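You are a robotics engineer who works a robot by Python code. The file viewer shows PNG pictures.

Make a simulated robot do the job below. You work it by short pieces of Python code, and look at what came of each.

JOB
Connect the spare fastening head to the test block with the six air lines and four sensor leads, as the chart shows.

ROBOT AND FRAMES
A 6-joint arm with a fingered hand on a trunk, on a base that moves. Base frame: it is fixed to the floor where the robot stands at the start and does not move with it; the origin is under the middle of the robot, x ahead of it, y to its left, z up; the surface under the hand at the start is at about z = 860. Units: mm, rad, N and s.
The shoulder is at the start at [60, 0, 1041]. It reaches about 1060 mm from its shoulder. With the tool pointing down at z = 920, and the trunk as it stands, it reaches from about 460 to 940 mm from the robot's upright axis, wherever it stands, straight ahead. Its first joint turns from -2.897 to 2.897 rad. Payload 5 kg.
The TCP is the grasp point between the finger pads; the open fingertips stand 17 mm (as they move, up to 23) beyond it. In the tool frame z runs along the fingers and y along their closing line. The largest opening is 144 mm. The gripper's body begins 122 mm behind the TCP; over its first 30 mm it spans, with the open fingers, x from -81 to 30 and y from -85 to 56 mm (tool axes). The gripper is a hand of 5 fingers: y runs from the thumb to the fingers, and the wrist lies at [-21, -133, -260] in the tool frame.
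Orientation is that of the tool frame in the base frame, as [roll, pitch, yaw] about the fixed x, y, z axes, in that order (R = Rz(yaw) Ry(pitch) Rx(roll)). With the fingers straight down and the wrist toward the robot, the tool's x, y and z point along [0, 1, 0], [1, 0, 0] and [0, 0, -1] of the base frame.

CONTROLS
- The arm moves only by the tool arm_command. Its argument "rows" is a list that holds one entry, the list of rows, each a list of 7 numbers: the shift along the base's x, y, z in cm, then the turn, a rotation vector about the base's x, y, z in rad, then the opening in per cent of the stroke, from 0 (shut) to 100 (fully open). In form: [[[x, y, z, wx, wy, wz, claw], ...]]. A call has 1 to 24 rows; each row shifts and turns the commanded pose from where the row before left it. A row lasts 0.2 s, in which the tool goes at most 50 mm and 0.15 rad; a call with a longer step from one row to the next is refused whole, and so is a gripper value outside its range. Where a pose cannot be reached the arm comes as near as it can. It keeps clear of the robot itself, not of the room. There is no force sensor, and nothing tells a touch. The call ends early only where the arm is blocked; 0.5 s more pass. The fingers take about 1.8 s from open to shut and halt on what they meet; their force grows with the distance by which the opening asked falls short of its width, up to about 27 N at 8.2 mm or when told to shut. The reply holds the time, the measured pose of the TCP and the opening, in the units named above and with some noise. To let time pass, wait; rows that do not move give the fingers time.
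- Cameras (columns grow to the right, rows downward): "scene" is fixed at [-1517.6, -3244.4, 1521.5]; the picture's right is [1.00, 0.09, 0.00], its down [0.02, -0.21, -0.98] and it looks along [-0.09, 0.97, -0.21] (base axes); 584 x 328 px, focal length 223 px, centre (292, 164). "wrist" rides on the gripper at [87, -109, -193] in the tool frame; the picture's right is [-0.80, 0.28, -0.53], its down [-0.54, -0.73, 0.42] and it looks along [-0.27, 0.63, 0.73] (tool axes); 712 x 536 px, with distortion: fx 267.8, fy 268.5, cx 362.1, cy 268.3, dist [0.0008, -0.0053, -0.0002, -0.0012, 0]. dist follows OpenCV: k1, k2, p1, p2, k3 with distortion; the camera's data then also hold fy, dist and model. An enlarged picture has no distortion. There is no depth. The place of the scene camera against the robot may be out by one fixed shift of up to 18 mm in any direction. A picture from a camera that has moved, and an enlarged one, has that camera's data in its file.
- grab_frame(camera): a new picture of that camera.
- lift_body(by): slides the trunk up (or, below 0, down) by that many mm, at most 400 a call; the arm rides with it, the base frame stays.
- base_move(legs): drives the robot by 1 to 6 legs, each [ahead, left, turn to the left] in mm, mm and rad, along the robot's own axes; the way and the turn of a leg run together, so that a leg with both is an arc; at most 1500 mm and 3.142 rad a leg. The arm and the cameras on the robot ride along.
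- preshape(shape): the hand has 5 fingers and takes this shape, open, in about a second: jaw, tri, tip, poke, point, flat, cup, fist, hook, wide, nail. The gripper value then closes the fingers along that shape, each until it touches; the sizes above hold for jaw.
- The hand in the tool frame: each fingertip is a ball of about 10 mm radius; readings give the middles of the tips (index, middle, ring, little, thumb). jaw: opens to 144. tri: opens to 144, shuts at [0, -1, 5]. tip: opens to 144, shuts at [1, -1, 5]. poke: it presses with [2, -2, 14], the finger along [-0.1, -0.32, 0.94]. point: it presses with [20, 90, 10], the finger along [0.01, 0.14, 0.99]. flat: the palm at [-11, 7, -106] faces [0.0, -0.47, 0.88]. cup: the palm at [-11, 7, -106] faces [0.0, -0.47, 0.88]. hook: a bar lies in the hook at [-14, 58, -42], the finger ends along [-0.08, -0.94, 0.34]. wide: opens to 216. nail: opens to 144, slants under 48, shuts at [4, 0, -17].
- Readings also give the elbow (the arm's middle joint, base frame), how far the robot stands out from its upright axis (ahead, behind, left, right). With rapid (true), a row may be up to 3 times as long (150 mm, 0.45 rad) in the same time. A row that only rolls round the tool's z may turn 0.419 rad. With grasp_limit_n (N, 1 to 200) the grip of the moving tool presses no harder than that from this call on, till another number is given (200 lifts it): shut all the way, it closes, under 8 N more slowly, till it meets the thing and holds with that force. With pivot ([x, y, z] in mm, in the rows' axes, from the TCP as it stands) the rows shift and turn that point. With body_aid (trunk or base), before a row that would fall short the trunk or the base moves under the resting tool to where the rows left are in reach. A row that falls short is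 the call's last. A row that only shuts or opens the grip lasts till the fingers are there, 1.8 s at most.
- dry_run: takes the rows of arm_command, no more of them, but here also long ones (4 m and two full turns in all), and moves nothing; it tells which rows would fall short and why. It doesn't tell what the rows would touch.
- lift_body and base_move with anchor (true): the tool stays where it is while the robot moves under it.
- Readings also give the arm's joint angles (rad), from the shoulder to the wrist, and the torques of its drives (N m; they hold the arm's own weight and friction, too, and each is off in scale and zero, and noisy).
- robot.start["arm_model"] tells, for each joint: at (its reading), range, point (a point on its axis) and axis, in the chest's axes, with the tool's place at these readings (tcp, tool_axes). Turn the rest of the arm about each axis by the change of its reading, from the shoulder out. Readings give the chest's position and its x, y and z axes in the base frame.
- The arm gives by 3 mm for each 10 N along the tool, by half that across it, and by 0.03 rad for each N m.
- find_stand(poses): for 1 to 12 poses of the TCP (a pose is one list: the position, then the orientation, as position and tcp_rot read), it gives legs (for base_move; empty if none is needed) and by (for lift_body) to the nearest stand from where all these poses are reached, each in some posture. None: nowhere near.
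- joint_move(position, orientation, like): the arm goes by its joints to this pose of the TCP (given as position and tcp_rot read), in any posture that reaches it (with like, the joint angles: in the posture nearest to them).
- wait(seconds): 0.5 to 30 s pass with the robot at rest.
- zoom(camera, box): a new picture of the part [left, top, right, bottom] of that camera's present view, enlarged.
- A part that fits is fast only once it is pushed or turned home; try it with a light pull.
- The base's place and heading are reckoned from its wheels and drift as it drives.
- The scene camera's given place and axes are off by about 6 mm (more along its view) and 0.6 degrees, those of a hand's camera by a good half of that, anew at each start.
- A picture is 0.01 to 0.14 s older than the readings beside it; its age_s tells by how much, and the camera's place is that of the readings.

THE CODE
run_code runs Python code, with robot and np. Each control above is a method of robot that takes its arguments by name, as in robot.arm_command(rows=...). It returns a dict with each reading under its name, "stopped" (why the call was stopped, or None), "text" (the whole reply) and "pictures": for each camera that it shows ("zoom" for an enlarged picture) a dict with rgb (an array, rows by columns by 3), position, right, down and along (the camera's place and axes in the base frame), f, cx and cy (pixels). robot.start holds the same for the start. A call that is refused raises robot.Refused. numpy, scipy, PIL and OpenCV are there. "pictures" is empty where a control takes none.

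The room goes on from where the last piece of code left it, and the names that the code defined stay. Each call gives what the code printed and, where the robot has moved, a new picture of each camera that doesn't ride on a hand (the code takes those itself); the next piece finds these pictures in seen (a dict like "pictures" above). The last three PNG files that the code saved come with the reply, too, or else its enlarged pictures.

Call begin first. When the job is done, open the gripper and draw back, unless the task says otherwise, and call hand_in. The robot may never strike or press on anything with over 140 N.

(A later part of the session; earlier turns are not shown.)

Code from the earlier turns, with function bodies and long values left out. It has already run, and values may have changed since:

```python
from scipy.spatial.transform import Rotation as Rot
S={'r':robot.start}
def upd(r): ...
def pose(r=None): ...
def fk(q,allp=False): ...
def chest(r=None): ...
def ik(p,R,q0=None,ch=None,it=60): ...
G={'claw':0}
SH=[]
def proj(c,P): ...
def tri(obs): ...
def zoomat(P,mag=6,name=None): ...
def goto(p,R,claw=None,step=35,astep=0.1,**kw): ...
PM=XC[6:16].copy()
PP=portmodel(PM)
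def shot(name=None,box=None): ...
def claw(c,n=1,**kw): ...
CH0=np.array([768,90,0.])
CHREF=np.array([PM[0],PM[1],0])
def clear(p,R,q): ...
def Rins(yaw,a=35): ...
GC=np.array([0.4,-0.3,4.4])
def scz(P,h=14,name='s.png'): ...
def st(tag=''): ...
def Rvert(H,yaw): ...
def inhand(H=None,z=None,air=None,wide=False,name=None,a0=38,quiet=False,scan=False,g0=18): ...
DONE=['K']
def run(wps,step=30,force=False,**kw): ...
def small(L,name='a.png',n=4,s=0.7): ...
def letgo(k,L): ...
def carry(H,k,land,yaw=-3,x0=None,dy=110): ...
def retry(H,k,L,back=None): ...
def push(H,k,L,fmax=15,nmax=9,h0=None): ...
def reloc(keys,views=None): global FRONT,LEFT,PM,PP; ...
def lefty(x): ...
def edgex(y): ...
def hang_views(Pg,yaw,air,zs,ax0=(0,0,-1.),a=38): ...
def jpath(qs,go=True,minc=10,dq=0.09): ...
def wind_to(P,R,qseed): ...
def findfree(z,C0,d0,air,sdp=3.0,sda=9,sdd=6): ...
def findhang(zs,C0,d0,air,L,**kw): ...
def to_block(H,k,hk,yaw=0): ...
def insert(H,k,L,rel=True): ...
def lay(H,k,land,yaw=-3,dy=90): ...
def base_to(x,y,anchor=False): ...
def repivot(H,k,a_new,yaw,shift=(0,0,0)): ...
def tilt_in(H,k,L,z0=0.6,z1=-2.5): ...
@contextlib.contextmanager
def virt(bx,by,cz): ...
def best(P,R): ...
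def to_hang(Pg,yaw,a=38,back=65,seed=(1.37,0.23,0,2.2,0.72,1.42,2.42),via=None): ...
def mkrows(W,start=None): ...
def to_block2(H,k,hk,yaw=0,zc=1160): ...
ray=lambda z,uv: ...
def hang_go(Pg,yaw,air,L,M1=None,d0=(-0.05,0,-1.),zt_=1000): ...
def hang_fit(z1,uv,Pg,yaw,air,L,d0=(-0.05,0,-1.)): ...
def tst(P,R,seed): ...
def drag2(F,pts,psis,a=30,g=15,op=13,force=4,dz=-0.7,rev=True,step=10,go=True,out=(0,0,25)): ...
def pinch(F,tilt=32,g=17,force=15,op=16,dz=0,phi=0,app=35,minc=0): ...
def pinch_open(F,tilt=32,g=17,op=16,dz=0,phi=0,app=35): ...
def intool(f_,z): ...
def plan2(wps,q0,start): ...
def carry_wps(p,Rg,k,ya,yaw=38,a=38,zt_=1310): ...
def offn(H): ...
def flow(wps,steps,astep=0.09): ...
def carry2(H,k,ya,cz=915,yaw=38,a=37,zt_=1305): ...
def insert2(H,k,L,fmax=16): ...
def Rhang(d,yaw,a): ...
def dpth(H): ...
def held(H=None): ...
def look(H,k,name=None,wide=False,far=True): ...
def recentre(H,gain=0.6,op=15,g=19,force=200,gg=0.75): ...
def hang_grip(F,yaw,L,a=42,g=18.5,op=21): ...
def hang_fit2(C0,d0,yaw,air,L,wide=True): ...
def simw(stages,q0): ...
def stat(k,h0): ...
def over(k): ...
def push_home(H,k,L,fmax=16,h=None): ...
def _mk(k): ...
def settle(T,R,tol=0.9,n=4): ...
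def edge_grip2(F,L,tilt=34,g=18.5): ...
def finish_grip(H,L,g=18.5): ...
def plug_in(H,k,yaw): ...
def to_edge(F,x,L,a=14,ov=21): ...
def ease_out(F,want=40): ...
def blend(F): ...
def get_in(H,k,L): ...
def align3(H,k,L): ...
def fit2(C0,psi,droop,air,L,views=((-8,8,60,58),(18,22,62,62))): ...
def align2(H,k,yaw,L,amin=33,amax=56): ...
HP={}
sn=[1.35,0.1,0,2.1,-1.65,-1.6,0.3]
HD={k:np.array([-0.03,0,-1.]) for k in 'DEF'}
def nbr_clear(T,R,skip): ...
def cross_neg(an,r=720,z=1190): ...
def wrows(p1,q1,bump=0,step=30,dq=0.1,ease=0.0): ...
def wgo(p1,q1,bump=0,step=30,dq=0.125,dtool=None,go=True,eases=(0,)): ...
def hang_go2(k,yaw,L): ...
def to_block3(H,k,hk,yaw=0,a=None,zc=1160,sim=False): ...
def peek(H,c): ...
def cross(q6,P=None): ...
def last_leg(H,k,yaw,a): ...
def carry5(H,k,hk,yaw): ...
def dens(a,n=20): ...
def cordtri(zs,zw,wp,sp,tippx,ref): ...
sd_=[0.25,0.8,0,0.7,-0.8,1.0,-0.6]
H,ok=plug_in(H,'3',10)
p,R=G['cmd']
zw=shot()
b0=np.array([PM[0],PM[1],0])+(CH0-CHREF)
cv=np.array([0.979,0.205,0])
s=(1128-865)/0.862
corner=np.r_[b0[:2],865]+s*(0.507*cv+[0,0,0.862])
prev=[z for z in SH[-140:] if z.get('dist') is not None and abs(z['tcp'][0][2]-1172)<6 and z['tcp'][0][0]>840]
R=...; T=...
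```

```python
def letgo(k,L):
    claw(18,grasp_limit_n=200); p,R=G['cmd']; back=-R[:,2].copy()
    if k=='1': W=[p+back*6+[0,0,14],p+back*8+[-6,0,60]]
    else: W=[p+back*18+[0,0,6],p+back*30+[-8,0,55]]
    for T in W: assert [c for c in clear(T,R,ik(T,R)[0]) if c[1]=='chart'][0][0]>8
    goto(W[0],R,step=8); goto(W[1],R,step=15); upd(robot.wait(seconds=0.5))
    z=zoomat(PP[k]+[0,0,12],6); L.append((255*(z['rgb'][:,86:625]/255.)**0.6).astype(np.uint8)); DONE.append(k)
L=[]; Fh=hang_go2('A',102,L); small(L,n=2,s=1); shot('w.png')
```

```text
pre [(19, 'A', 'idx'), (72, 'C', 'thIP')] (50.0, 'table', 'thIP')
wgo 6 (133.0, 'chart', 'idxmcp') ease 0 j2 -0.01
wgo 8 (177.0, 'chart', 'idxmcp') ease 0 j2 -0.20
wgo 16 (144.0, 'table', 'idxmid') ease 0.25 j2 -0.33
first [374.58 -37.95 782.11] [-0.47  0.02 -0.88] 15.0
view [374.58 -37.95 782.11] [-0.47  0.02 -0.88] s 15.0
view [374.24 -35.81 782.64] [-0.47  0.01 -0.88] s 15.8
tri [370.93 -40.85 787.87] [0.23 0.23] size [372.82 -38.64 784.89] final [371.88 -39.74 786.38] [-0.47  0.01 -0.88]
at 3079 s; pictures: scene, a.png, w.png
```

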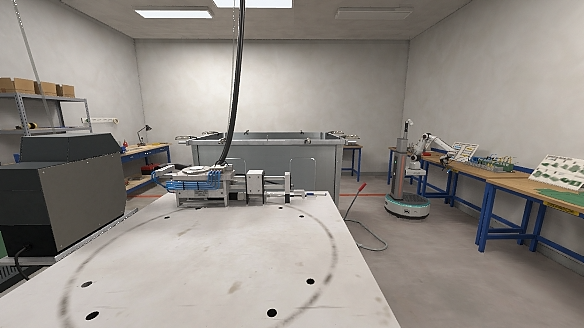

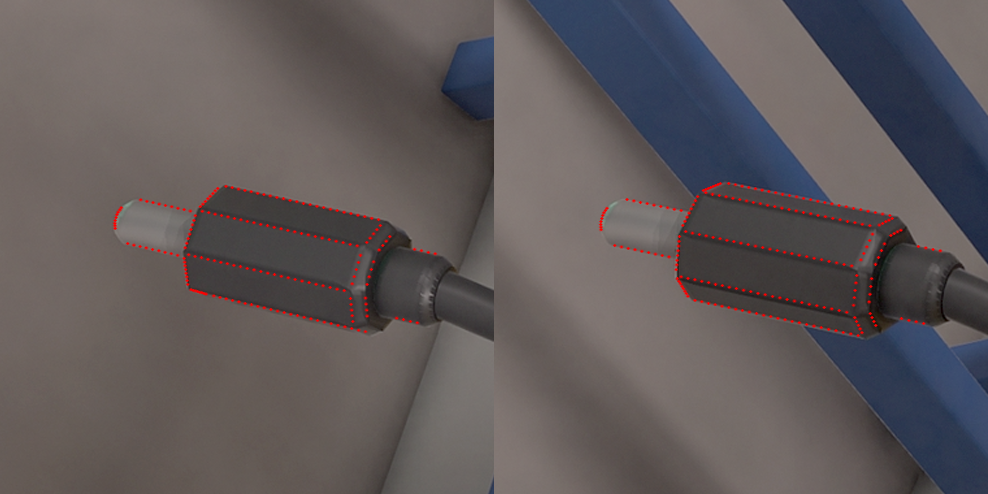

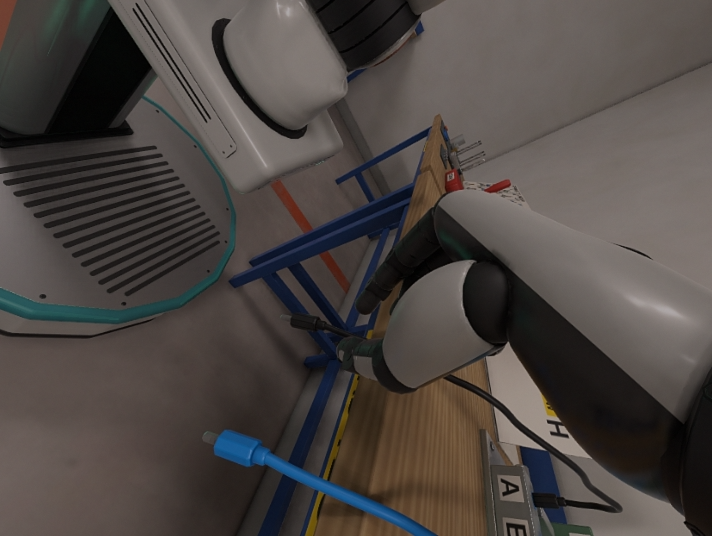

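```python
L=[]; sh=0.25*(np.array([372.82,-38.64,784.89])-np.array([370.93,-40.85,787.87])); Fh['C']=Fh['C']+sh; Fh['O']=Fh['O']+sh
try: H=hang_grip(Fh,102,L,a=47,g=18.5,op=18)
finally:
    small(L,n=3,s=0.9); shot('w.png')
to_block3(H,'2','A',yaw=12,sim=True)
```

```text
an 5 (7.0, 'table', 'litPIP')
settle 3 [0.49 0.35 0.54] cmd [ 1.44 -0.89 -0.38]
shut [373.8 -39.6 794.7] 2.6 [2.  9.2 5. ] [  0.9 -10.4   3.5] [ -1.42 -20.38 -10.71   0.77  -0.98   0.22]
Traceback (most recent call last):
  File "code280", line 4, in <module>
    small(L,n=3,s=0.9); shot('w.png')
    ~~~~~^^^^^^^^^^^^^
  File "code65", line 26, in small
    h=int(494*s); grid([cv2.resize(l,(h,h),interpolation=cv2.INTER_AREA) for l in L],name,min(n,len(L)))
                  ~~~~^^^^^^^^^^^^^^^^^^^^^^^^^^^^^^^^^^^^^^^^^^^^^^^^^^^^^^^^^^^^^^^^^^^^^^^^^^^^^^^^^^
  File "code25", line 39, in grid
    while len(L)%n: L.append(np.zeros_like(L[0]))
          ~~~~~~^~
ZeroDivisionError: integer modulo by zero
at 3087 s; pictures: scene
```

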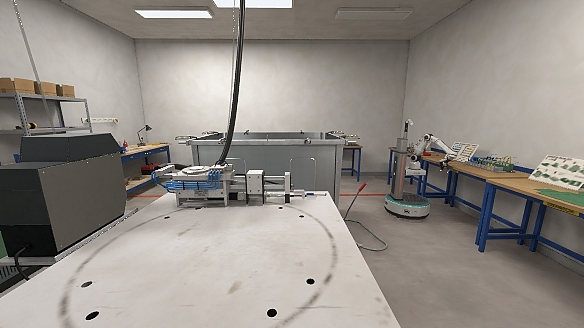

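```python
zw=shot('w.png'); zz=zoomat(pose()[0],4,name='z.png'); scz(np.array([400,-50,830.]),h=10,name='s.png')
```

```text
at 3088 s; pictures: w.png, z.png, s.png
```

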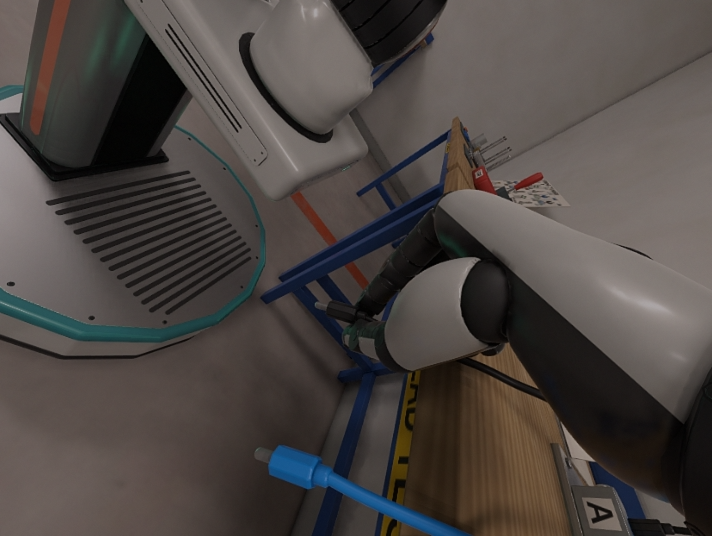

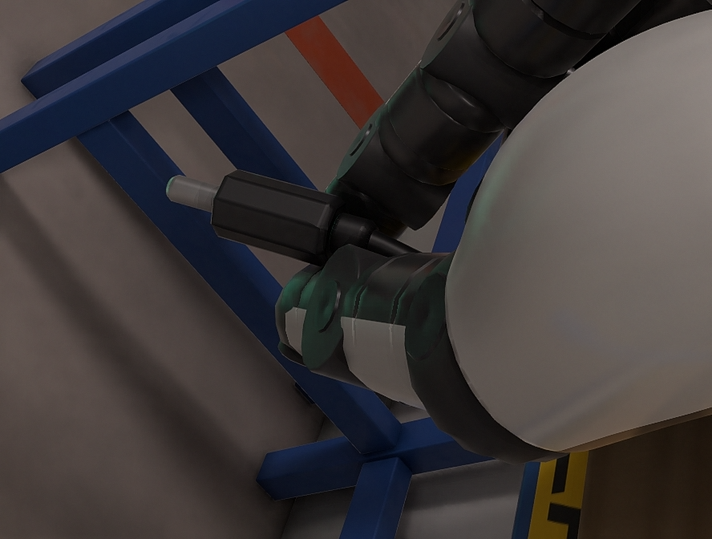

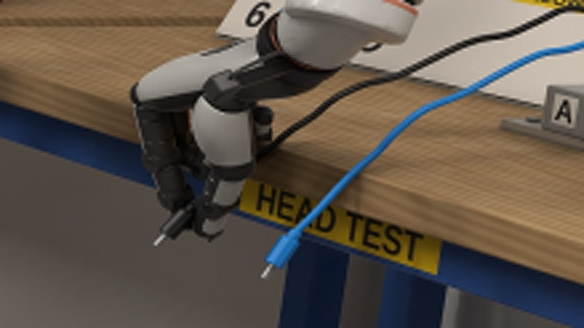

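```python
claw(18,grasp_limit_n=5); upd(robot.wait(seconds=1.0))
p,R=G['cmd']; d=HD['A']; back=np.cross(R[:,1],d); back*=-np.sign(back@R[:,2])
za=zoomat(HP['A'],6); f_=findfree(za,HP['A'],d,True,sdp=4,sda=10,sdd=7); print('open',f_['C'],f_['M'][:,2],f_['s'],'pinch',p+R@GC, 'want',f_['O']-18.5*f_['M'][:,2] if 'O' in f_ else None); L=[f_['im']]
run([(p+back*25,R),(p+back*45,R)],step=10)
Pg=HP['A']; R1=Rhang(d,90,40); pre=Pg-60*R1[:,2]-32*R1[:,0]; run([(pre,R1)]); upd(robot.wait(seconds=1.0))
Fh=hang_fit2(Pg,d,90,True,L); small(L,n=3,s=0.9)
```

```text
open [368.4  -42.77 777.3 ] [-0.48 -0.01 -0.88] 15.43812592286537 pinch [375.97 -39.94 789.99] want [370.58 -42.71 781.24]
first [369.03 -44.56 776.65] [-0.48 -0.01 -0.88] 14.0
view [369.03 -44.56 776.65] [-0.48 -0.01 -0.88] s 14.0
view [370.51 -42.09 774.44] [-0.48 -0.02 -0.88] s 14.8
tri [368.57 -44.96 777.61] [0.14 0.14] size [368.26 -44.99 778.04] final [368.41 -44.97 777.82] [-0.48 -0.02 -0.88]
at 3095 s; pictures: scene, a.png
```

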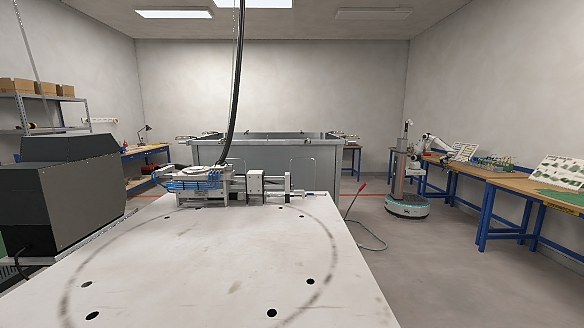

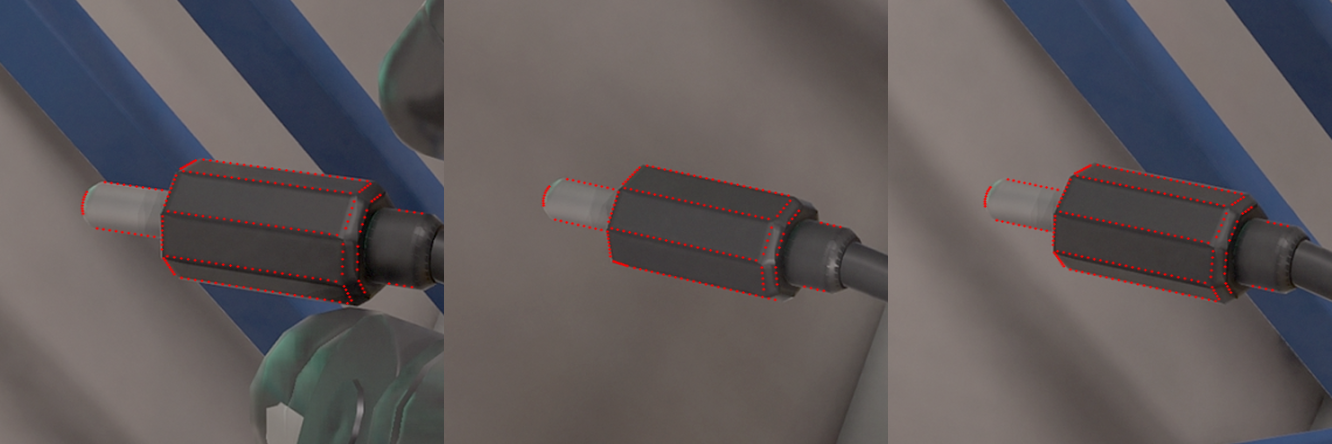

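```python
HP['A']=Fh['C']; HD['A']=Fh['M'][:,2]
for yaw in (100,110):
  for a in (38,41,44):
    R=Rhang(HD['A'],yaw,a); T=HP['A']+(14-18.5)*HD['A']-R@GC; q,e=ik(T,R,sn)
    print(yaw,a,nbr_clear(T,R,'A'),clear(T,R,q)[:1],np.round(q,2))
L=[]
try: H=hang_grip(Fh,106,L,a=41,g=18.0,op=18)
finally:
    if L: small(L,n=3,s=0.9)
    shot('w.png')
to_block3(H,'2','A',yaw=15,sim=True)
```

```text
100 38 [(44, 'C', 'thIP')] [(14.0, 'table', 'litPIP')] [ 1.12  0.25  0.    1.98 -2.02 -1.91  0.59]
100 41 [(44, 'C', 'thIP')] [(9.0, 'table', 'litPIP')] [ 1.09  0.26  0.    1.96 -2.04 -1.91  0.65]
100 44 [(43, 'C', 'thbase')] [(4.0, 'table', 'litPIP')] [ 1.07  0.26  0.    1.94 -2.07 -1.92  0.71]
110 38 [(33, 'C', 'thbase')] [(18.0, 'table', 'litPIP')] [ 1.09  0.36  0.    1.87 -1.98 -2.1   0.62]
110 41 [(31, 'C', 'thbase')] [(13.0, 'table', 'litPIP')] [ 1.07  0.36  0.    1.85 -2.   -2.1   0.67]
110 44 [(29, 'C', 'thbase')] [(8.0, 'table', 'litPIP')] [ 1.04  0.37  0.    1.84 -2.02 -2.1   0.72]
an 4 (13.0, 'table', 'litPIP')
settle 3 [-0.14 -0.53  0.3 ] cmd [ 2.93 -1.18  1.25]
shut [368.7 -46.3 786. ] 0.0 [ 2.  10.1  7.4] [ -0.1 -10.8   3.9] [ -1.36 -20.49 -10.61   0.88  -1.2    0.31]
Traceback (most recent call last):
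  File "code283", line 7, in <module>
    try: H=hang_grip(Fh,106,L,a=41,g=18.0,op=18)
           ~~~~~~~~~^^^^^^^^^^^^^^^^^^^^^^^^^^^^
  File "code182", line 32, in hang_grip
    goto(T+back*2,R,step=6); upd(robot.wait(seconds=0.5)); settle(T,R); claw(0,n=2); st('shut'); held()
                                                                                                 ~~~~^^
  File "code182", line 5, in held
    if gap<23.5 or (H is not None and H['s']<3.0): raise RuntimeError('plug lost or unclear: gap %.1f s %.1f'%(gap,-1 if H is None else H['s']))
                                                   ^^^^^^^^^^^^^^^^^^^^^^^^^^^^^^^^^^^^^^^^^^^^^^^^^^^^^^^^^^^^^^^^^^^^^^^^^^^^^^^^^^^^^^^^^^^^^
RuntimeError: plug lost or unclear: gap 20.9 s -1.0
at 3106 s; pictures: scene, w.png
```

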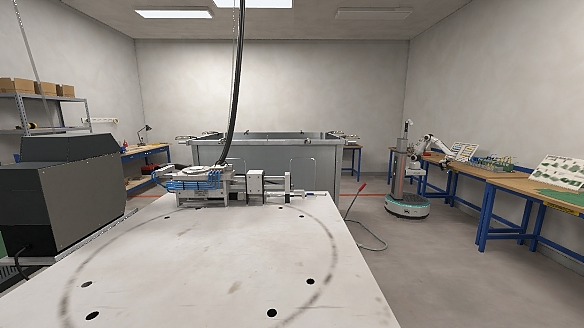

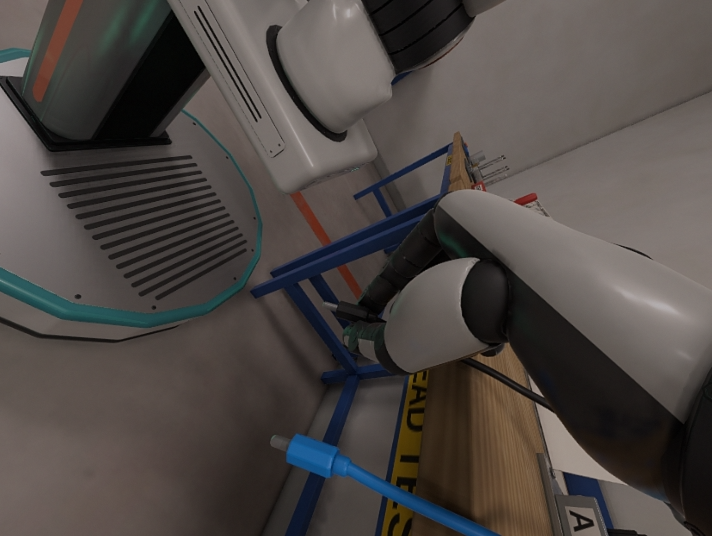

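```python
zz=zoomat(pose()[0],4,name='z.png')
claw(18,grasp_limit_n=5); upd(robot.wait(seconds=1.0))
def relplug(C0,d,g=18.5):
    p,R=pose(); za=zoomat(C0,6); f=findfree(za,C0,d,True,sdp=4,sda=10,sdd=7); dd=f['M'][:,2]
    u=(za['position']-f['C']); u/=np.linalg.norm(u); Cc=f['C']+3.5*u; want=Cc+(14-g)*dd; pin=za['tool'][0]+za['tool'][1]@GC
    back=np.cross(R[:,1],dd); back*=-np.sign(back@R[:,2]); back/=np.linalg.norm(back); e=want-(p+R@GC)
    print('plug',Cc.round(1),dd.round(2),'s %.1f'%f['s'],'want-pinch: along %.1f back %.1f side %.1f'%(e@dd,e@back,e@R[:,1]),'| cam-based',(want-pin).round(1),'u',u@dd,u@back,u@R[:,1])
    return f,Cc
f_,Cc=relplug(HP['A'],HD['A']); small([f_['im']],n=1,s=1); print(S['r']['fingertips']); scz(np.array([400,-50,830.]),h=8,name='s.png')
```

```text
plug [367.9 -45.8 778.4] [-0.47 -0.01 -0.88] s 16.4 want-pinch: along -0.5 back 0.1 side -0.1 | cam-based [-2.3  0.4  0.3] u -0.2900486114565455 0.8390077735045589 -0.4598647051684831
[[-0.1, 22.1, 5.6], [-12.9, -5.0, -65.8], [-34.8, -10.3, -78.0], [-51.5, -11.1, -87.9], [0.2, -24.4, 3.6]]
at 3108 s; pictures: scene, z.png, a.png, s.png
```

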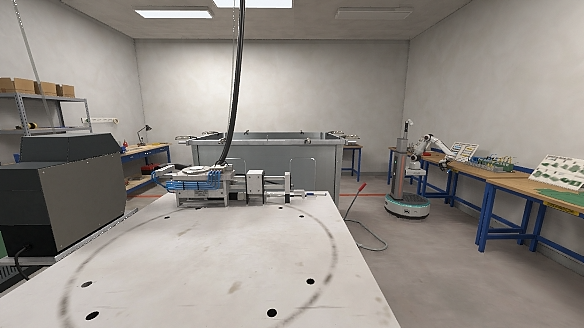

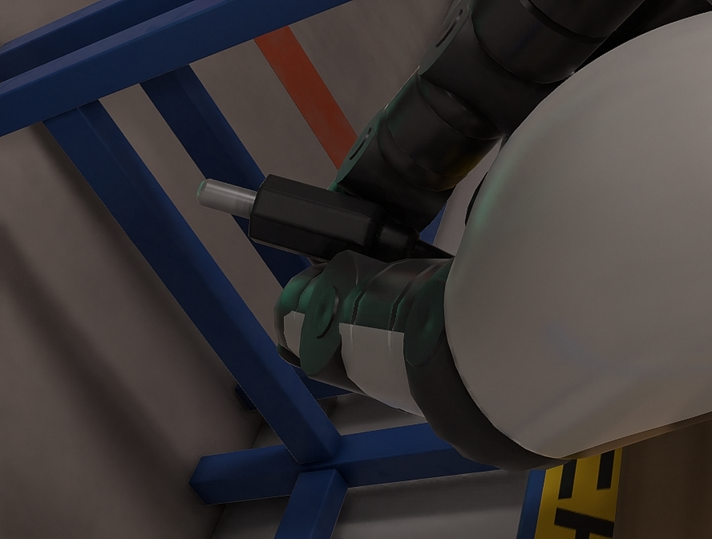

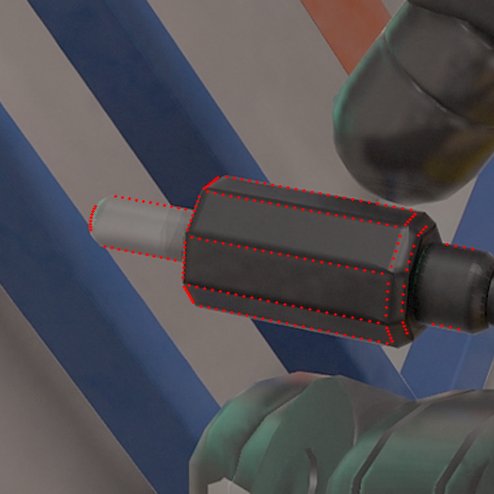

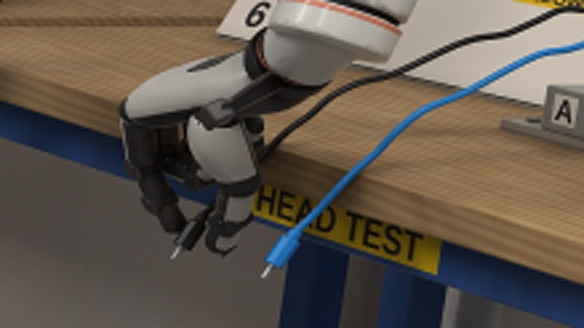

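```python
p,R=G['cmd']; d=f_['M'][:,2]; back=np.cross(R[:,1],d); back*=-np.sign(back@R[:,2]); back/=np.linalg.norm(back)
goto(p+back*3.2,R,step=2); upd(robot.wait(seconds=0.6)); f_,Cc=relplug(HP['A'],HD['A'])
claw(0,n=2); st('shut'); held()
L=[]; H=inhand(air=True,a0=41,g0=18); L.append(H['im']); print('dp %.1f'%dpth(H)); small(L,n=1,s=1)
```

```text
plug [368.  -45.7 778.3] [-0.47 -0.02 -0.88] s 16.4 want-pinch: along 1.7 back -1.7 side 1.1 | cam-based [ 0.1  1.5 -1.4] u -0.2839851165274319 0.8435529491575136 -0.4541537622678341
shut [368.8 -47.9 788.5] 8.0 [ 0.7 13.9  5.7] [  0.5 -16.    2.9] [ -1.27 -20.57 -10.73   0.86  -1.07   0.27]
hand tip [25.63 -1.07 23.78] tilt 42.5 skew -1.3 grip -17.4 off [ 1.73  0.28 -1.88] pri [ 0.47  0.35 -0.73] 133 / 227 42:11.4 42:11.4 42:11.4
dp 2.6
at 3111 s; pictures: scene, a.png
```

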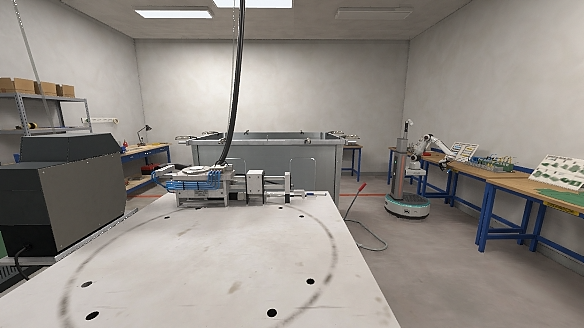

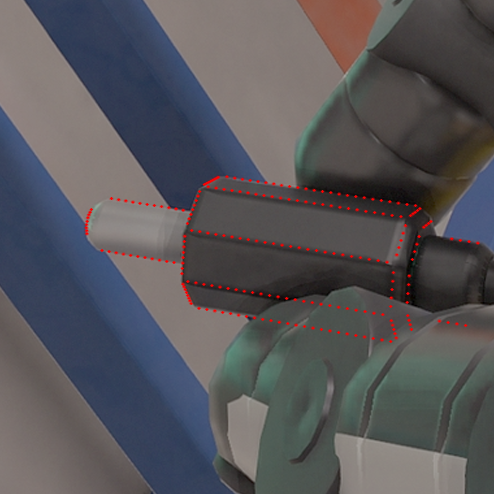

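```python
L=[]; H=finish_grip(H,L,18.0); small(L,n=2,s=1)
for yaw in (8,15,22):
    R=Rvert(H,yaw); T=PP['2']+[0,0,17]-R@GC; q,e=ik(T,R,sd_); print(yaw,np.round(q,2),[c for c in clear(T,R,q) if c[1]=='chart'])
to_block3(H,'2','A',yaw=15,a=42,sim=True)
```

```text
full [368.8 -47.9 788.5] 6.4 [ 2.8 12.4  5.8] [  0.5 -15.7   3.9] [ -1.31 -20.31 -10.56   0.88  -1.14   0.3 ]
hand tip [26.8  -3.74 22.04] tilt 42.3 skew -5.7 grip -16.1 off [ 2.87  0.49 -3.08] pri [ 0.82 -0.51  0.04] 114 / 227 42:10.6 42:10.5 42:10.4
   dp 4.2
8 [ 0.18  0.53  0.    1.23 -0.98  0.56 -0.16] [(39.0, 'chart', 'palm')]
15 [ 0.22  0.49  0.    1.29 -0.74  0.42 -0.38] [(42.0, 'chart', 'palm')]
22 [ 0.27  0.47  0.    1.33 -0.31  0.32 -0.82] [(47.0, 'chart', 'palm')]
wp [ 884.19  -54.81 1060.31] q [ 0.21  0.51  0.    1.04 -0.61  0.75 -0.78] err 0.0 jump 0.04 |j6| 0.75 lim 1.00 (65.0, 'chart', 'palm')
wp [ 896.19  -54.81 1032.31] q [ 0.21  0.54  0.    1.05 -0.63  0.7  -0.72] err 0.0 jump 0.06 |j6| 0.70 lim 1.02 (52.0, 'chart', 'palm')
wp [896.19 -54.81 984.31] q [ 0.21  0.54  0.    1.17 -0.68  0.58 -0.58] err 0.0 jump 0.14 |j6| 0.58 lim 1.14 (30.0, 'block', 'thIP')
wgo 16 (152.0, 'table', 'idxmid') ease -0.25 j2 -0.28 [ 0.04 -0.14 -0.99] [ 0.28 -0.29 -0.91] [ 0.39 -0.39 -0.84] [ 0.32 -0.47 -0.82]
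wgo 7 (170.0, 'chart', 'idxmcp') ease 0 j2 -0.19 [ 0.29 -0.45 -0.84] [ 0.24 -0.4  -0.88] [ 0.19 -0.34 -0.92] [ 0.15 -0.26 -0.95]
wgo 6 (95.0, 'chart', 'idxmcp') ease 0 j2 0.03 [ 0.11 -0.24 -0.96] [ 0.02 -0.17 -0.99] [-0.06 -0.08 -1.  ]
at 3112 s; pictures: scene, a.png
```

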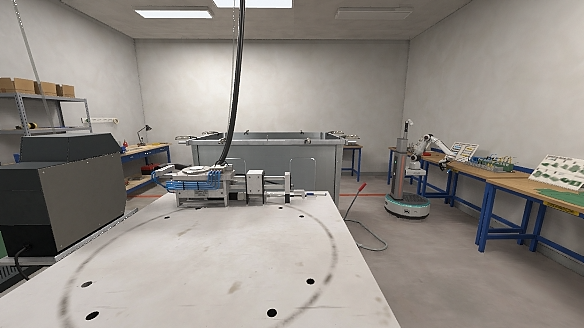

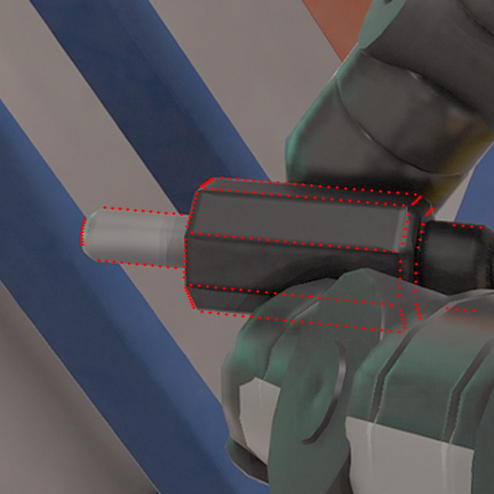

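```python
upd(robot.wait(seconds=1.0)); L=[]
for i in range(3):
    Hh=inhand(H,wide=True) if i else inhand(air=True,a0=42,g0=17); print('dp %.1f'%dpth(Hh)); L.append(Hh['im'])
small(L,n=3,s=0.9); st()
```

```text
hand tip [27.47 -3.83 21.07] tilt 42.3 skew -4.6 grip -15.5 off [ 3.63  0.12 -3.98] pri [ 0.2  -0.81  0.26] 112 / 227 42:9.6 42:9.4 42:9.3
dp 5.4
hand tip [27.28 -3.46 21.84] tilt 42.3 skew -4.7 grip -15.8 off [ 3.19  0.56 -3.44] pri [ 0.93 -0.85  0.23] 115 / 227 42:10.3 42:10.0 43:9.8
dp 4.7
hand tip [27.26 -3.43 21.91] tilt 42.3 skew -4.7 grip -15.9 off [ 3.15  0.59 -3.39] pri [ 0.98 -0.85  0.26] 115 / 227 43:10.4 42:10.3 42:10.2
dp 4.6
 [368.8 -47.9 788.5] 6.4 [ 2.8 12.4  5.8] [  1.1 -16.3   4.5] [ -1.35 -20.48 -10.5    0.84  -1.11   0.29]
at 3113 s; pictures: scene, a.png
```

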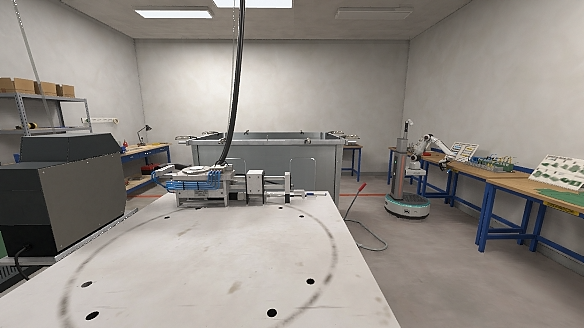

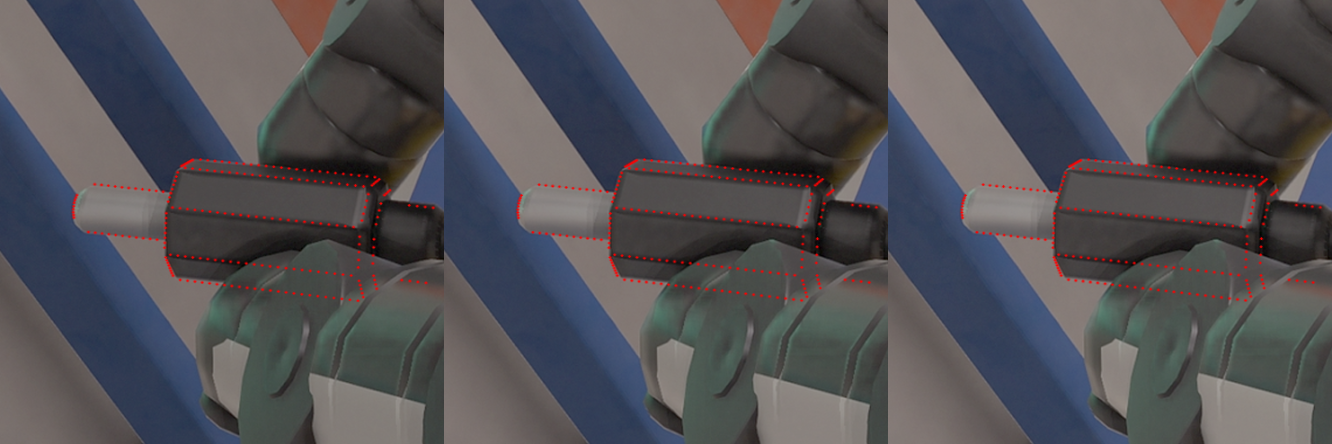

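```python
L=[]; H=recentre(Hh,0.4,force=5,g=18.0); L.append(H['im'])
H=finish_grip(H,L,18.0); small(L,n=3,s=0.9)
```

```text
settle 1 [ 0.45 -0.45 -0.14] cmd [ 1.11 -0.89  1.32]
shut [369.  -48.7 790.4] 10.2 [ 2.2 13.4  5.6] [ -0.1 -18.4   4.1] [ -1.28 -20.58 -10.62   0.85  -1.09   0.28]
hand tip [27.64 -2.27 27.5 ] tilt 43.0 skew -2.1 grip -20.7 off [ 1.1   1.12 -1.12] pri [1.87 0.4  0.24] 142 / 225 43:11.8 43:11.6 43:11.4
   dp 1.6
settle 1 [0.58 0.14 0.35] cmd [ 1.59 -1.35  0.9 ]
shut [368.8 -48.6 789. ] 7.9 [ 1.1 12.6  6.3] [ -0.1 -17.7   4. ] [ -1.25 -20.35 -10.79   0.87  -1.08   0.28]
hand tip [27.57 -1.86 26.47] tilt 42.3 skew -1.3 grip -20.1 off [ 1.67  1.08 -1.8 ] pri [ 1.8   0.6  -0.91] 146 / 225 43:11.6 43:11.5 42:11.3
   dp 2.5
full [368.8 -48.7 789. ] 7.5 [ 2.3 12.   6.7] [ -0.2 -16.    3.3] [ -1.29 -20.43 -10.73   0.84  -1.1    0.27]
hand tip [27.67 -4.47 25.31] tilt 42.5 skew -6.5 grip -19.3 off [ 2.1   0.9  -2.14] pri [ 1.5   0.09 -2.02] 149 / 227 43:12.0 43:12.0 43:11.7
   dp 3.0
at 3124 s; pictures: scene, a.png
```

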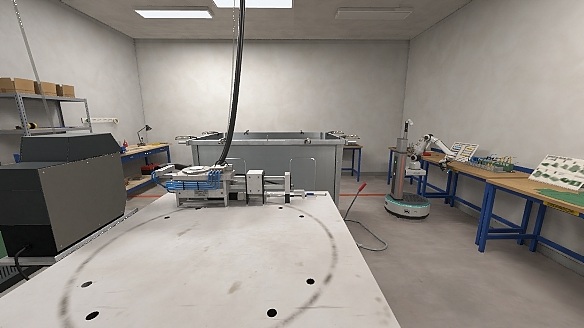

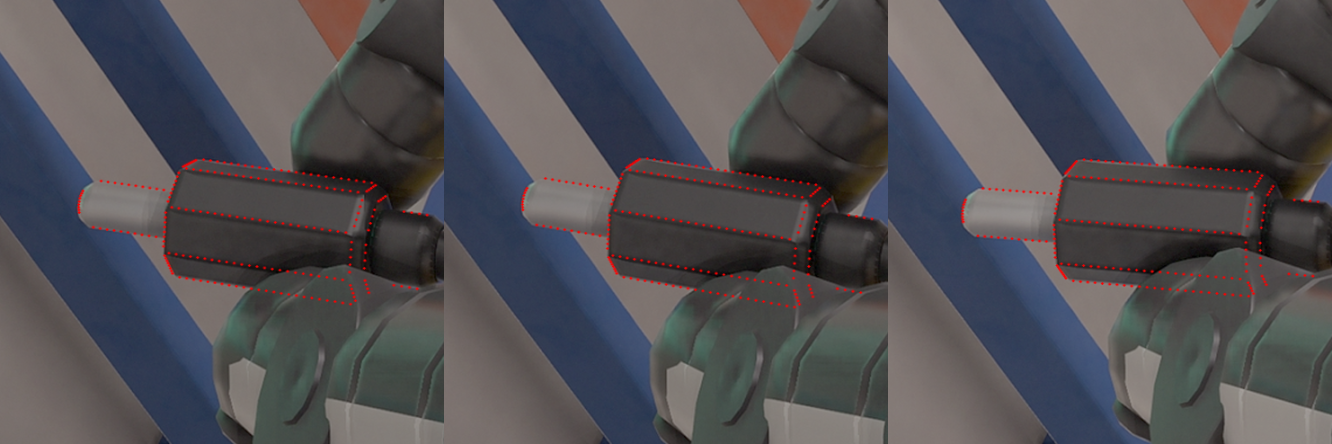

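```python
def carry6(H,k,hk,yaw,a):
    to_block3(H,k,hk,yaw=yaw,a=a,sim=True)
    try: to_block3(H,k,hk,yaw=yaw,a=a)
    except RuntimeError as e:
        print('ERR',e,np.round(S['r']['joint angles'],2))
        if str(e)!='path' or abs(S['r']['joint angles'][5])>0.3: raise
        held(); cross(0.35,pose()[0]+[15,0,3]); held(); last_leg(H,k,yaw,a)
carry6(H,'2','A',8,42)
H=peek(H,[790,-60,1000])
```

```text
wp [ 884.19  -54.81 1060.31] q [ 0.18  0.56  0.    0.96 -0.8   0.87 -0.61] err 0.0 jump 0.04 |j6| 0.87 lim 0.92 (61.0, 'chart', 'palm')
wp [ 896.19  -54.81 1032.31] q [ 0.17  0.6   0.    0.97 -0.82  0.82 -0.55] err 0.0 jump 0.06 |j6| 0.82 lim 0.94 (49.0, 'chart', 'palm')
wp [896.19 -54.81 984.31] q [ 0.17  0.59  0.    1.1  -0.88  0.71 -0.4 ] err 0.0 jump 0.15 |j6| 0.71 lim 1.07 (29.0, 'block', 'thIP')
wgo 16 (151.0, 'table', 'idxmid') ease -0.25 j2 -0.28 [ 0.04 -0.15 -0.99] [ 0.27 -0.31 -0.91] [ 0.38 -0.4  -0.83] [ 0.31 -0.49 -0.82]
wgo 7 (170.0, 'chart', 'idxmcp') ease 0 j2 -0.19 [ 0.28 -0.46 -0.84] [ 0.23 -0.41 -0.88] [ 0.18 -0.35 -0.92] [ 0.14 -0.27 -0.95]
wgo 5 (93.0, 'chart', 'idxmcp') ease 0 j2 0.05 [ 0.08 -0.24 -0.97] [ 0.03 -0.2  -0.98] [-0.03 -0.15 -0.99] [-0.07 -0.09 -0.99] [-0.11 -0.02 -0.99]
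wgo 16 (151.0, 'table', 'idxmid') ease -0.25 j2 -0.28 [ 0.04 -0.15 -0.99] [ 0.27 -0.31 -0.91] [ 0.38 -0.4  -0.83] [ 0.31 -0.49 -0.82]
wgo 7 (170.0, 'chart', 'idxmcp') ease 0 j2 -0.19 [ 0.28 -0.46 -0.84] [ 0.23 -0.41 -0.88] [ 0.18 -0.35 -0.92] [ 0.14 -0.27 -0.95]
wgo 5 (93.0, 'chart', 'idxmcp') ease 0 j2 0.05 [ 0.08 -0.24 -0.97] [ 0.03 -0.2  -0.98] [-0.03 -0.15 -0.99] [-0.07 -0.09 -0.99] [-0.11 -0.02 -0.99]
ERR plug lost or unclear: gap 12.8 s -1.0 [ 0.18  0.43  0.    1.01 -0.78  0.96 -0.7 ]
Traceback (most recent call last):
  File "code289", line 8, in <module>
    carry6(H,'2','A',8,42)
    ~~~~~~^^^^^^^^^^^^^^^^
  File "code289", line 3, in carry6
    try: to_block3(H,k,hk,yaw=yaw,a=a)
         ~~~~~~~~~^^^^^^^^^^^^^^^^^^^^
  File "code236", line 18, in to_block3
    held(); flow([(P+[-12,0,100],Ri),(P+[0,0,72],Ri)],[20,14]); upd(robot.wait(seconds=0.5)); held()
    ~~~~^^
  File "code182", line 5, in held
    if gap<23.5 or (H is not None and H['s']<3.0): raise RuntimeError('plug lost or unclear: gap %.1f s %.1f'%(gap,-1 if H is None else H['s']))
                                                   ^^^^^^^^^^^^^^^^^^^^^^^^^^^^^^^^^^^^^^^^^^^^^^^^^^^^^^^^^^^^^^^^^^^^^^^^^^^^^^^^^^^^^^^^^^^^^
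RuntimeError: plug lost or unclear: gap 12.8 s -1.0
at 3135 s; pictures: scene
```

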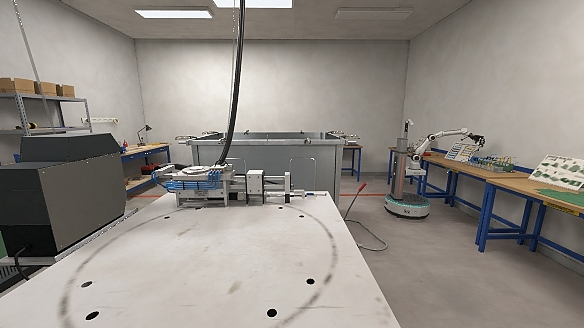

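```python
zw=shot('w.png'); zs=scz(np.array([680,-60,980.]),h=24,name='s.png'); print(pose()[0])
```

```text
[ 840.   -49.7 1123.8]
at 3136 s; pictures: w.png, s.png
```

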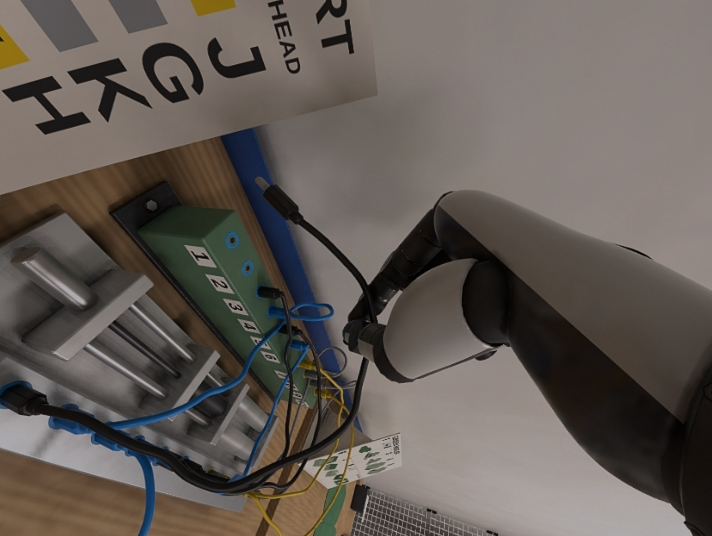

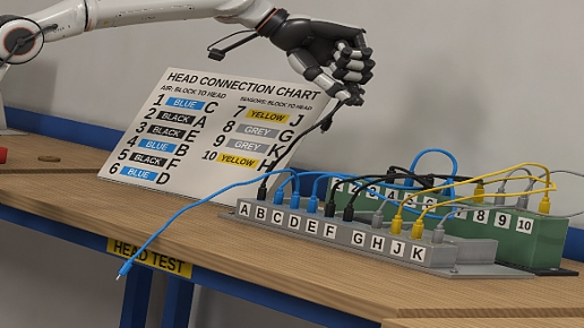

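```python
Ph=PP['A']; P=PP['2']; zc=1165
M1=np.array([Ph[0]-15,-70,zc-10]); M2=np.array([Ph[0]+45,-55,zc+5])
wgo(M2,[0,0,0,0,-1.15,0.35,-0.15])
try: wgo(M1,[0,0,0,0,-1.15,-0.5,-0.15])
except RuntimeError as e:
    print('ERR',e); cross(-0.5,M1)
upd(robot.wait(seconds=0.7)); zw=shot('w.png'); zs=scz(np.array([640,-60,1000.]),h=24,name='s.png'); print(pose()[0],np.round(S['r']['joint angles'],2))
```

```text
wgo 5 (104.0, 'chart', 'idxmcp') ease 0 j2 -0.03
wgo 7 (183.0, 'chart', 'idxmcp') ease 0 j2 -0.22
[ 691.1  -68.9 1152.9] [ 0.56 -0.22  0.    2.04 -1.15 -0.5  -0.15]
at 3141 s; pictures: scene, w.png, s.png
```

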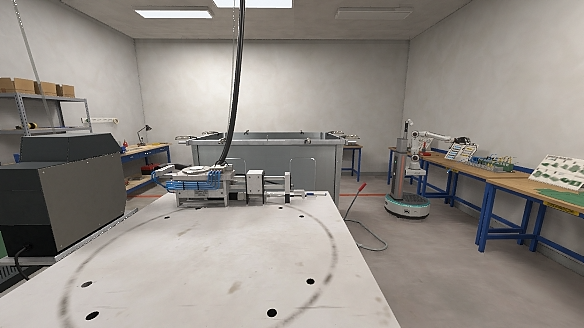

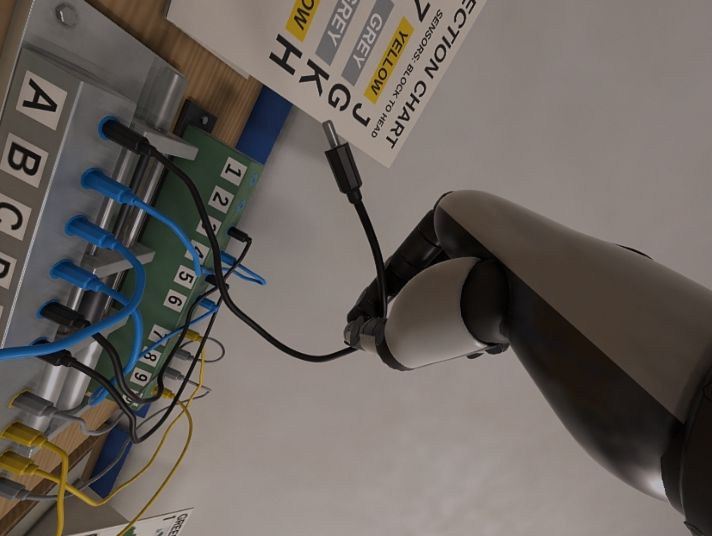

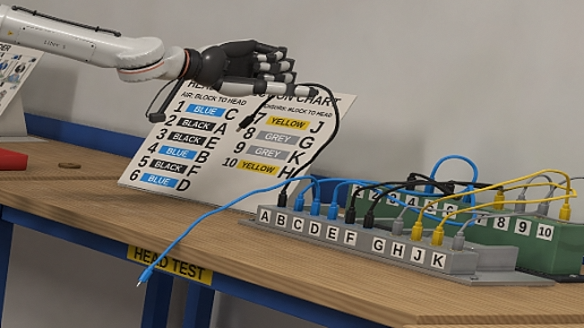

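```python
R0=Rins(82,40); top=np.array([420,-50,1000.]); qn,e=ik(top,R0,sn); print(np.round(qn,2),e)
wgo(top,qn,bump=25,eases=(0,0.25,0.5,0.75),step=22); goto(top,R0); upd(robot.wait(seconds=0.7))
zw=shot('w.png'); zs=scz(np.array([520,-60,930.]),h=22,name='s.png')
```

```text
[ 1.01 -0.3   0.    1.98 -2.15 -1.38  2.35] 8.30365801588133e-06
wgo 23 (145.0, 'table', 'thIP') ease 0.25 j2 -0.35
[ 1.28 -0.14  0.    2.02 -1.48 -2.1   0.73] [ 1.01 -0.3   0.    1.98 -2.15 -1.38  2.35] time_s: 3150.8
position: [423.1, -48.0, 995.4]
tcp_rot: [-3.138, 0.877, 3.005]
width: 0.0
shape: tip
fingertips: [[1.4, 5.5, 5.9], [-11.2, -2.2, -83.9], [-35.9, -6.6, -92.6], [-52.3, -8.3, -99.7], [-1.9, -7.9, 4.1]]
joint angles: [1.276, -0.14, 0.0, 2.021, -1.477, -2.1, 0.73]
joint torques: [2.51, -12.61, 0.79, -13.87, 0.94, -0.57, 0.67]
elbow: [106.8, 234.1, 1267.5]
joints allow a turn about the tool's z of: [1.396, -1.571]
trunk travel left (down, up): [-321.0, 269.0]
robot x, y, heading: [50.5, 226.8, -0.021]
stands out: [398.0, 319.0, 319.0, 442.0]
chest position: [51.3, 224.9, 911.9]
chest axes: [[0.9999, -0.015, -0.0008], [0.015, 0.9999, 0.0003], [0.0008, -0.0003, 1.0]]
Traceback (most recent call last):
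  File "code292", line 2, in <module>
    wgo(top,qn,bump=25,eases=(0,0.25,0.5,0.75),step=22); goto(top,R0); upd(robot.wait(seconds=0.7))
    ~~~^^^^^^^^^^^^^^^^^^^^^^^^^^^^^^^^^^^^^^^^^^^^^^^^
  File "code234", line 17, in wgo
    if G['cmd'] is None or np.abs(q-W[-1][2]).max()>0.15: print(q,W[-1][2],r['text']); raise RuntimeError('path')
                                                                                       ^^^^^^^^^^^^^^^^^^^^^^^^^^
RuntimeError: path
at 3151 s; pictures: scene
```

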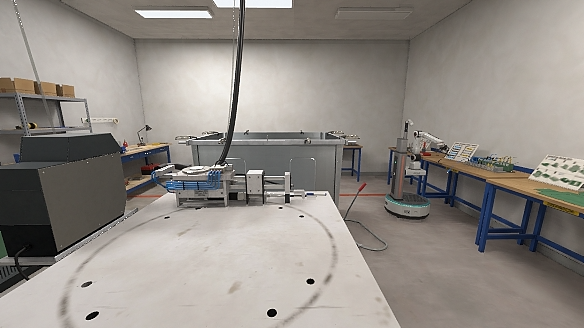

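```python
G['cmd']=None; print(sn)
zw=shot('w.png'); zs=scz(np.array([520,-60,930.]),h=22,name='s.png')
```

```text
[1.35, 0.1, 0, 2.1, -1.65, -1.6, 0.3]
at 3155 s; pictures: w.png, s.png
```

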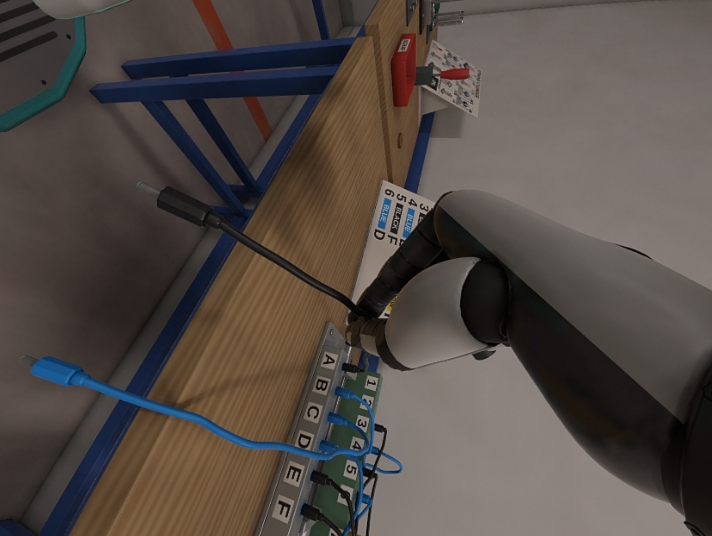

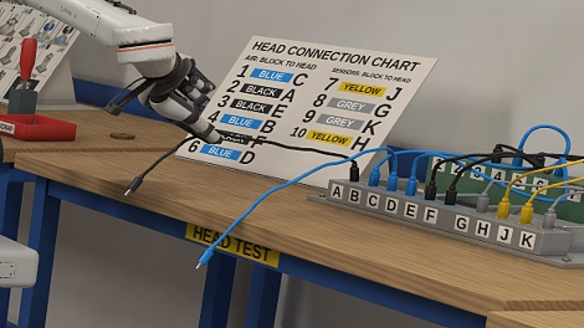

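```python
off=np.array([205,258])-proj(zs,HP['C']); Pa,e=tri([(zw,(184,206)),(zs,np.array([135,183])-off)]); print(Pa,e)
p,R=pose(); ring=p+R@np.array([8,0,-8]); print(ring,np.linalg.norm(Pa-ring),proj(zw,ring),edgex(p[1]))
for x in (430,445,460):
    T=np.array([x,-48,885.]); q,e=ik(T,R); print(x,np.round(q,2),clear(T,R,q)[:2],nbr_clear(T,R,'A'))
```

```text
[298.02 -46.82 906.45] [2.2793748917864196, 2.2793748917861643]
[411.94 -46.44 994.37] 143.8982259630062 [358.16 318.82] 424.8516811034646
430 [ 0.99 -0.25  0.    2.21 -2.15 -1.08  2.07] [(33.0, 'table', 'idxmid'), (249.0, 'head', 'ringPIP')] [(61, 'C', 'thIP')]
445 [ 0.96 -0.22  0.    2.19 -2.17 -1.05  2.09] [(28.0, 'table', 'thIP'), (234.0, 'head', 'ringPIP')] [(57, 'C', 'thIP')]
460 [ 0.92 -0.2   0.    2.16 -2.18 -1.03  2.11] [(27.0, 'table', 'thIP'), (219.0, 'head', 'ringPIP')] [(53, 'C', 'thIP')]
at 3155 s; pictures: none, as the robot has not moved
```

```python
print(robot.start['arm_model'].keys())
import types
used={}
for n,f in list(globals().items()):
    if isinstance(f,types.FunctionType):
        def names(c):
            import dis
            s={i.argval for i in dis.get_instructions(c) if i.opname=='LOAD_GLOBAL'}
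            for k in c.co_consts:
                if isinstance(k,types.CodeType): s|=names(k)
            return s
        for g in names(f.__code__):
            if g in globals() and not callable(globals()[g]) and not isinstance(globals()[g],types.ModuleType): used.setdefault(g,[]).append(n)
print({k:v[:4] for k,v in used.items()})
```

```text
dict_keys(['at', 'range', 'point', 'axis', 'slides', 'tcp', 'tool_axes'])
{'S': ['upd', 'pose', 'chest', 'ik'], 'PT': ['fk'], 'P0': ['fk'], 'R0': ['fk'], 'AX': ['fk'], 'AT': ['fk'], 'JI': ['ik', 'plan', 'st', 'force'], 'RNG': ['ik', 'plan', 'ikpos', '_plan'], 'robot': ['send', 'shot', 'scz', 'descend'], 'DT': ['shot'], 'DW': ['shot'], 'CR': ['shot', 'camat', 'toolcam', 'portcam'], 'CT': ['shot', 'camat', 'toolcam', 'inhand'], 'SH': ['shot'], 'G': ['goto', 'claw', 'plan', 'settle'], 'HEAD': ['isair', 'portmodel', 'nbrs', '_look0'], 'RO': ['findring'], 'c0': ['camat'], 'HM': ['visible'], 'PP': ['calshots', 'portcam', 'hover', 'lay'], 'CAL': ['calshots'], 'BLOCK': ['portmodel', 'nbrs', '_look0'], 'PM': ['obst', '_ob', 'reloc'], 'HS': ['clear', 'nbr_clear'], 'HN': ['clear', 'nbr_clear'], 'RD': ['Rpick', 'Rins'], 'DIM': ['fitplug', 'inhand', 'findplug', 'push'], 'seen': ['scz'], 'YB': ['inhand'], 'SKB': ['inhand'], 'GE': ['H0', 'pick_edge'], 'GN': ['pick_nail'], 'FRONT': ['edgex', 'reloc'], 'CH0': ['_ob'], 'CHREF': ['_ob'], 'rs': ['ikall'], 'LEFT': ['lefty', 'reloc', 'to_edge'], 'GC': ['drag', 'pinch', 'regrip', 'hang_grip'], 'EDGE': ['findplug', 'edge_grip', 'edge_grip2', 'to_edge'], 'c4': ['unc'], 'z4': ['onaxis'], 'M': ['onaxis'], 'O': ['onaxis'], 'DONE': ['letgo', 'reloc', 'push_home'], 'DP': ['recentre', 'finish_grip'], 'dt': ['simw'], 't0': ['stat'], 'HD': ['nbr_clear', 'hang_go2'], 'HP': ['nbr_clear', 'hang_go2'], 'sn': ['hang_go2'],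 'H': ['cordtri']}
at 3155 s; pictures: none, as the robot has not moved
```

```python
am=robot.start['arm_model']; p,R=pose(); c,Rc=chest()
for cand in (np.array(am['tool_axes'],float),np.array(am['tool_axes'],float).T):
    R0=Rot.from_matrix(cand).as_matrix(); pp,RR=fk(np.array(S['r']['joint angles'])); err=np.linalg.norm(Rot.from_matrix((Rc@RR)@R.T).as_rotvec()); print(np.round(Rc@pp+c-p,1),round(err,4))
    if err<0.03: good=R0.copy()
R0=good
for x in (430,445,460):
    T=np.array([x,-48,885.]); q,e=ik(T,R); print(x,np.round(q,2),clear(T,R,q)[:2],nbr_clear(T,R,'A'))
```

```text
[-1.   0.8  1.1] 0.0019
[-1.   0.8  1.1] 0.0018
430 [ 1.26 -0.02  0.    2.18 -1.61 -1.84  0.37] [(33.0, 'table', 'idxmid'), (249.0, 'head', 'ringPIP')] [(61, 'C', 'thIP')]
445 [ 1.22 -0.    0.    2.17 -1.61 -1.8   0.37] [(28.0, 'table', 'thIP'), (234.0, 'head', 'ringPIP')] [(57, 'C', 'thIP')]
460 [ 1.19  0.01  0.    2.15 -1.61 -1.77  0.37] [(27.0, 'table', 'thIP'), (219.0, 'head', 'ringPIP')] [(53, 'C', 'thIP')]
at 3155 s; pictures: none, as the robot has not moved
```

```python
p,R=pose(); Rr=Rins(90,40); T=np.array([480,-46,886.]); q,e=ik(T,Rr); print(np.round(q,2),clear(T,Rr,q)[:2],nbr_clear(T,Rr,'A'))
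run([(np.array([455,-47,930.]),Rr),(T,Rr)],step=12); upd(robot.wait(seconds=0.7))
scz(np.array([460,-60,860.]),h=14,name='s0.png')
claw(28,grasp_limit_n=200); upd(robot.wait(seconds=0.7)); run([(T+[-15,0,35],Rr),(T+[-45,0,100],Rr)],step=12); upd(robot.wait(seconds=1.0))
zw=shot('w.png'); zs=scz(np.array([460,-60,860.]),h=14,name='s.png')
```

```text
[ 1.13  0.11  0.    2.04 -1.61 -1.87  0.4 ] [(28.0, 'table', 'thIP'), (205.0, 'head', 'ringPIP')] [(48, 'C', 'thIP')]
at 3169 s; pictures: scene, s0.png, w.png, s.png
```

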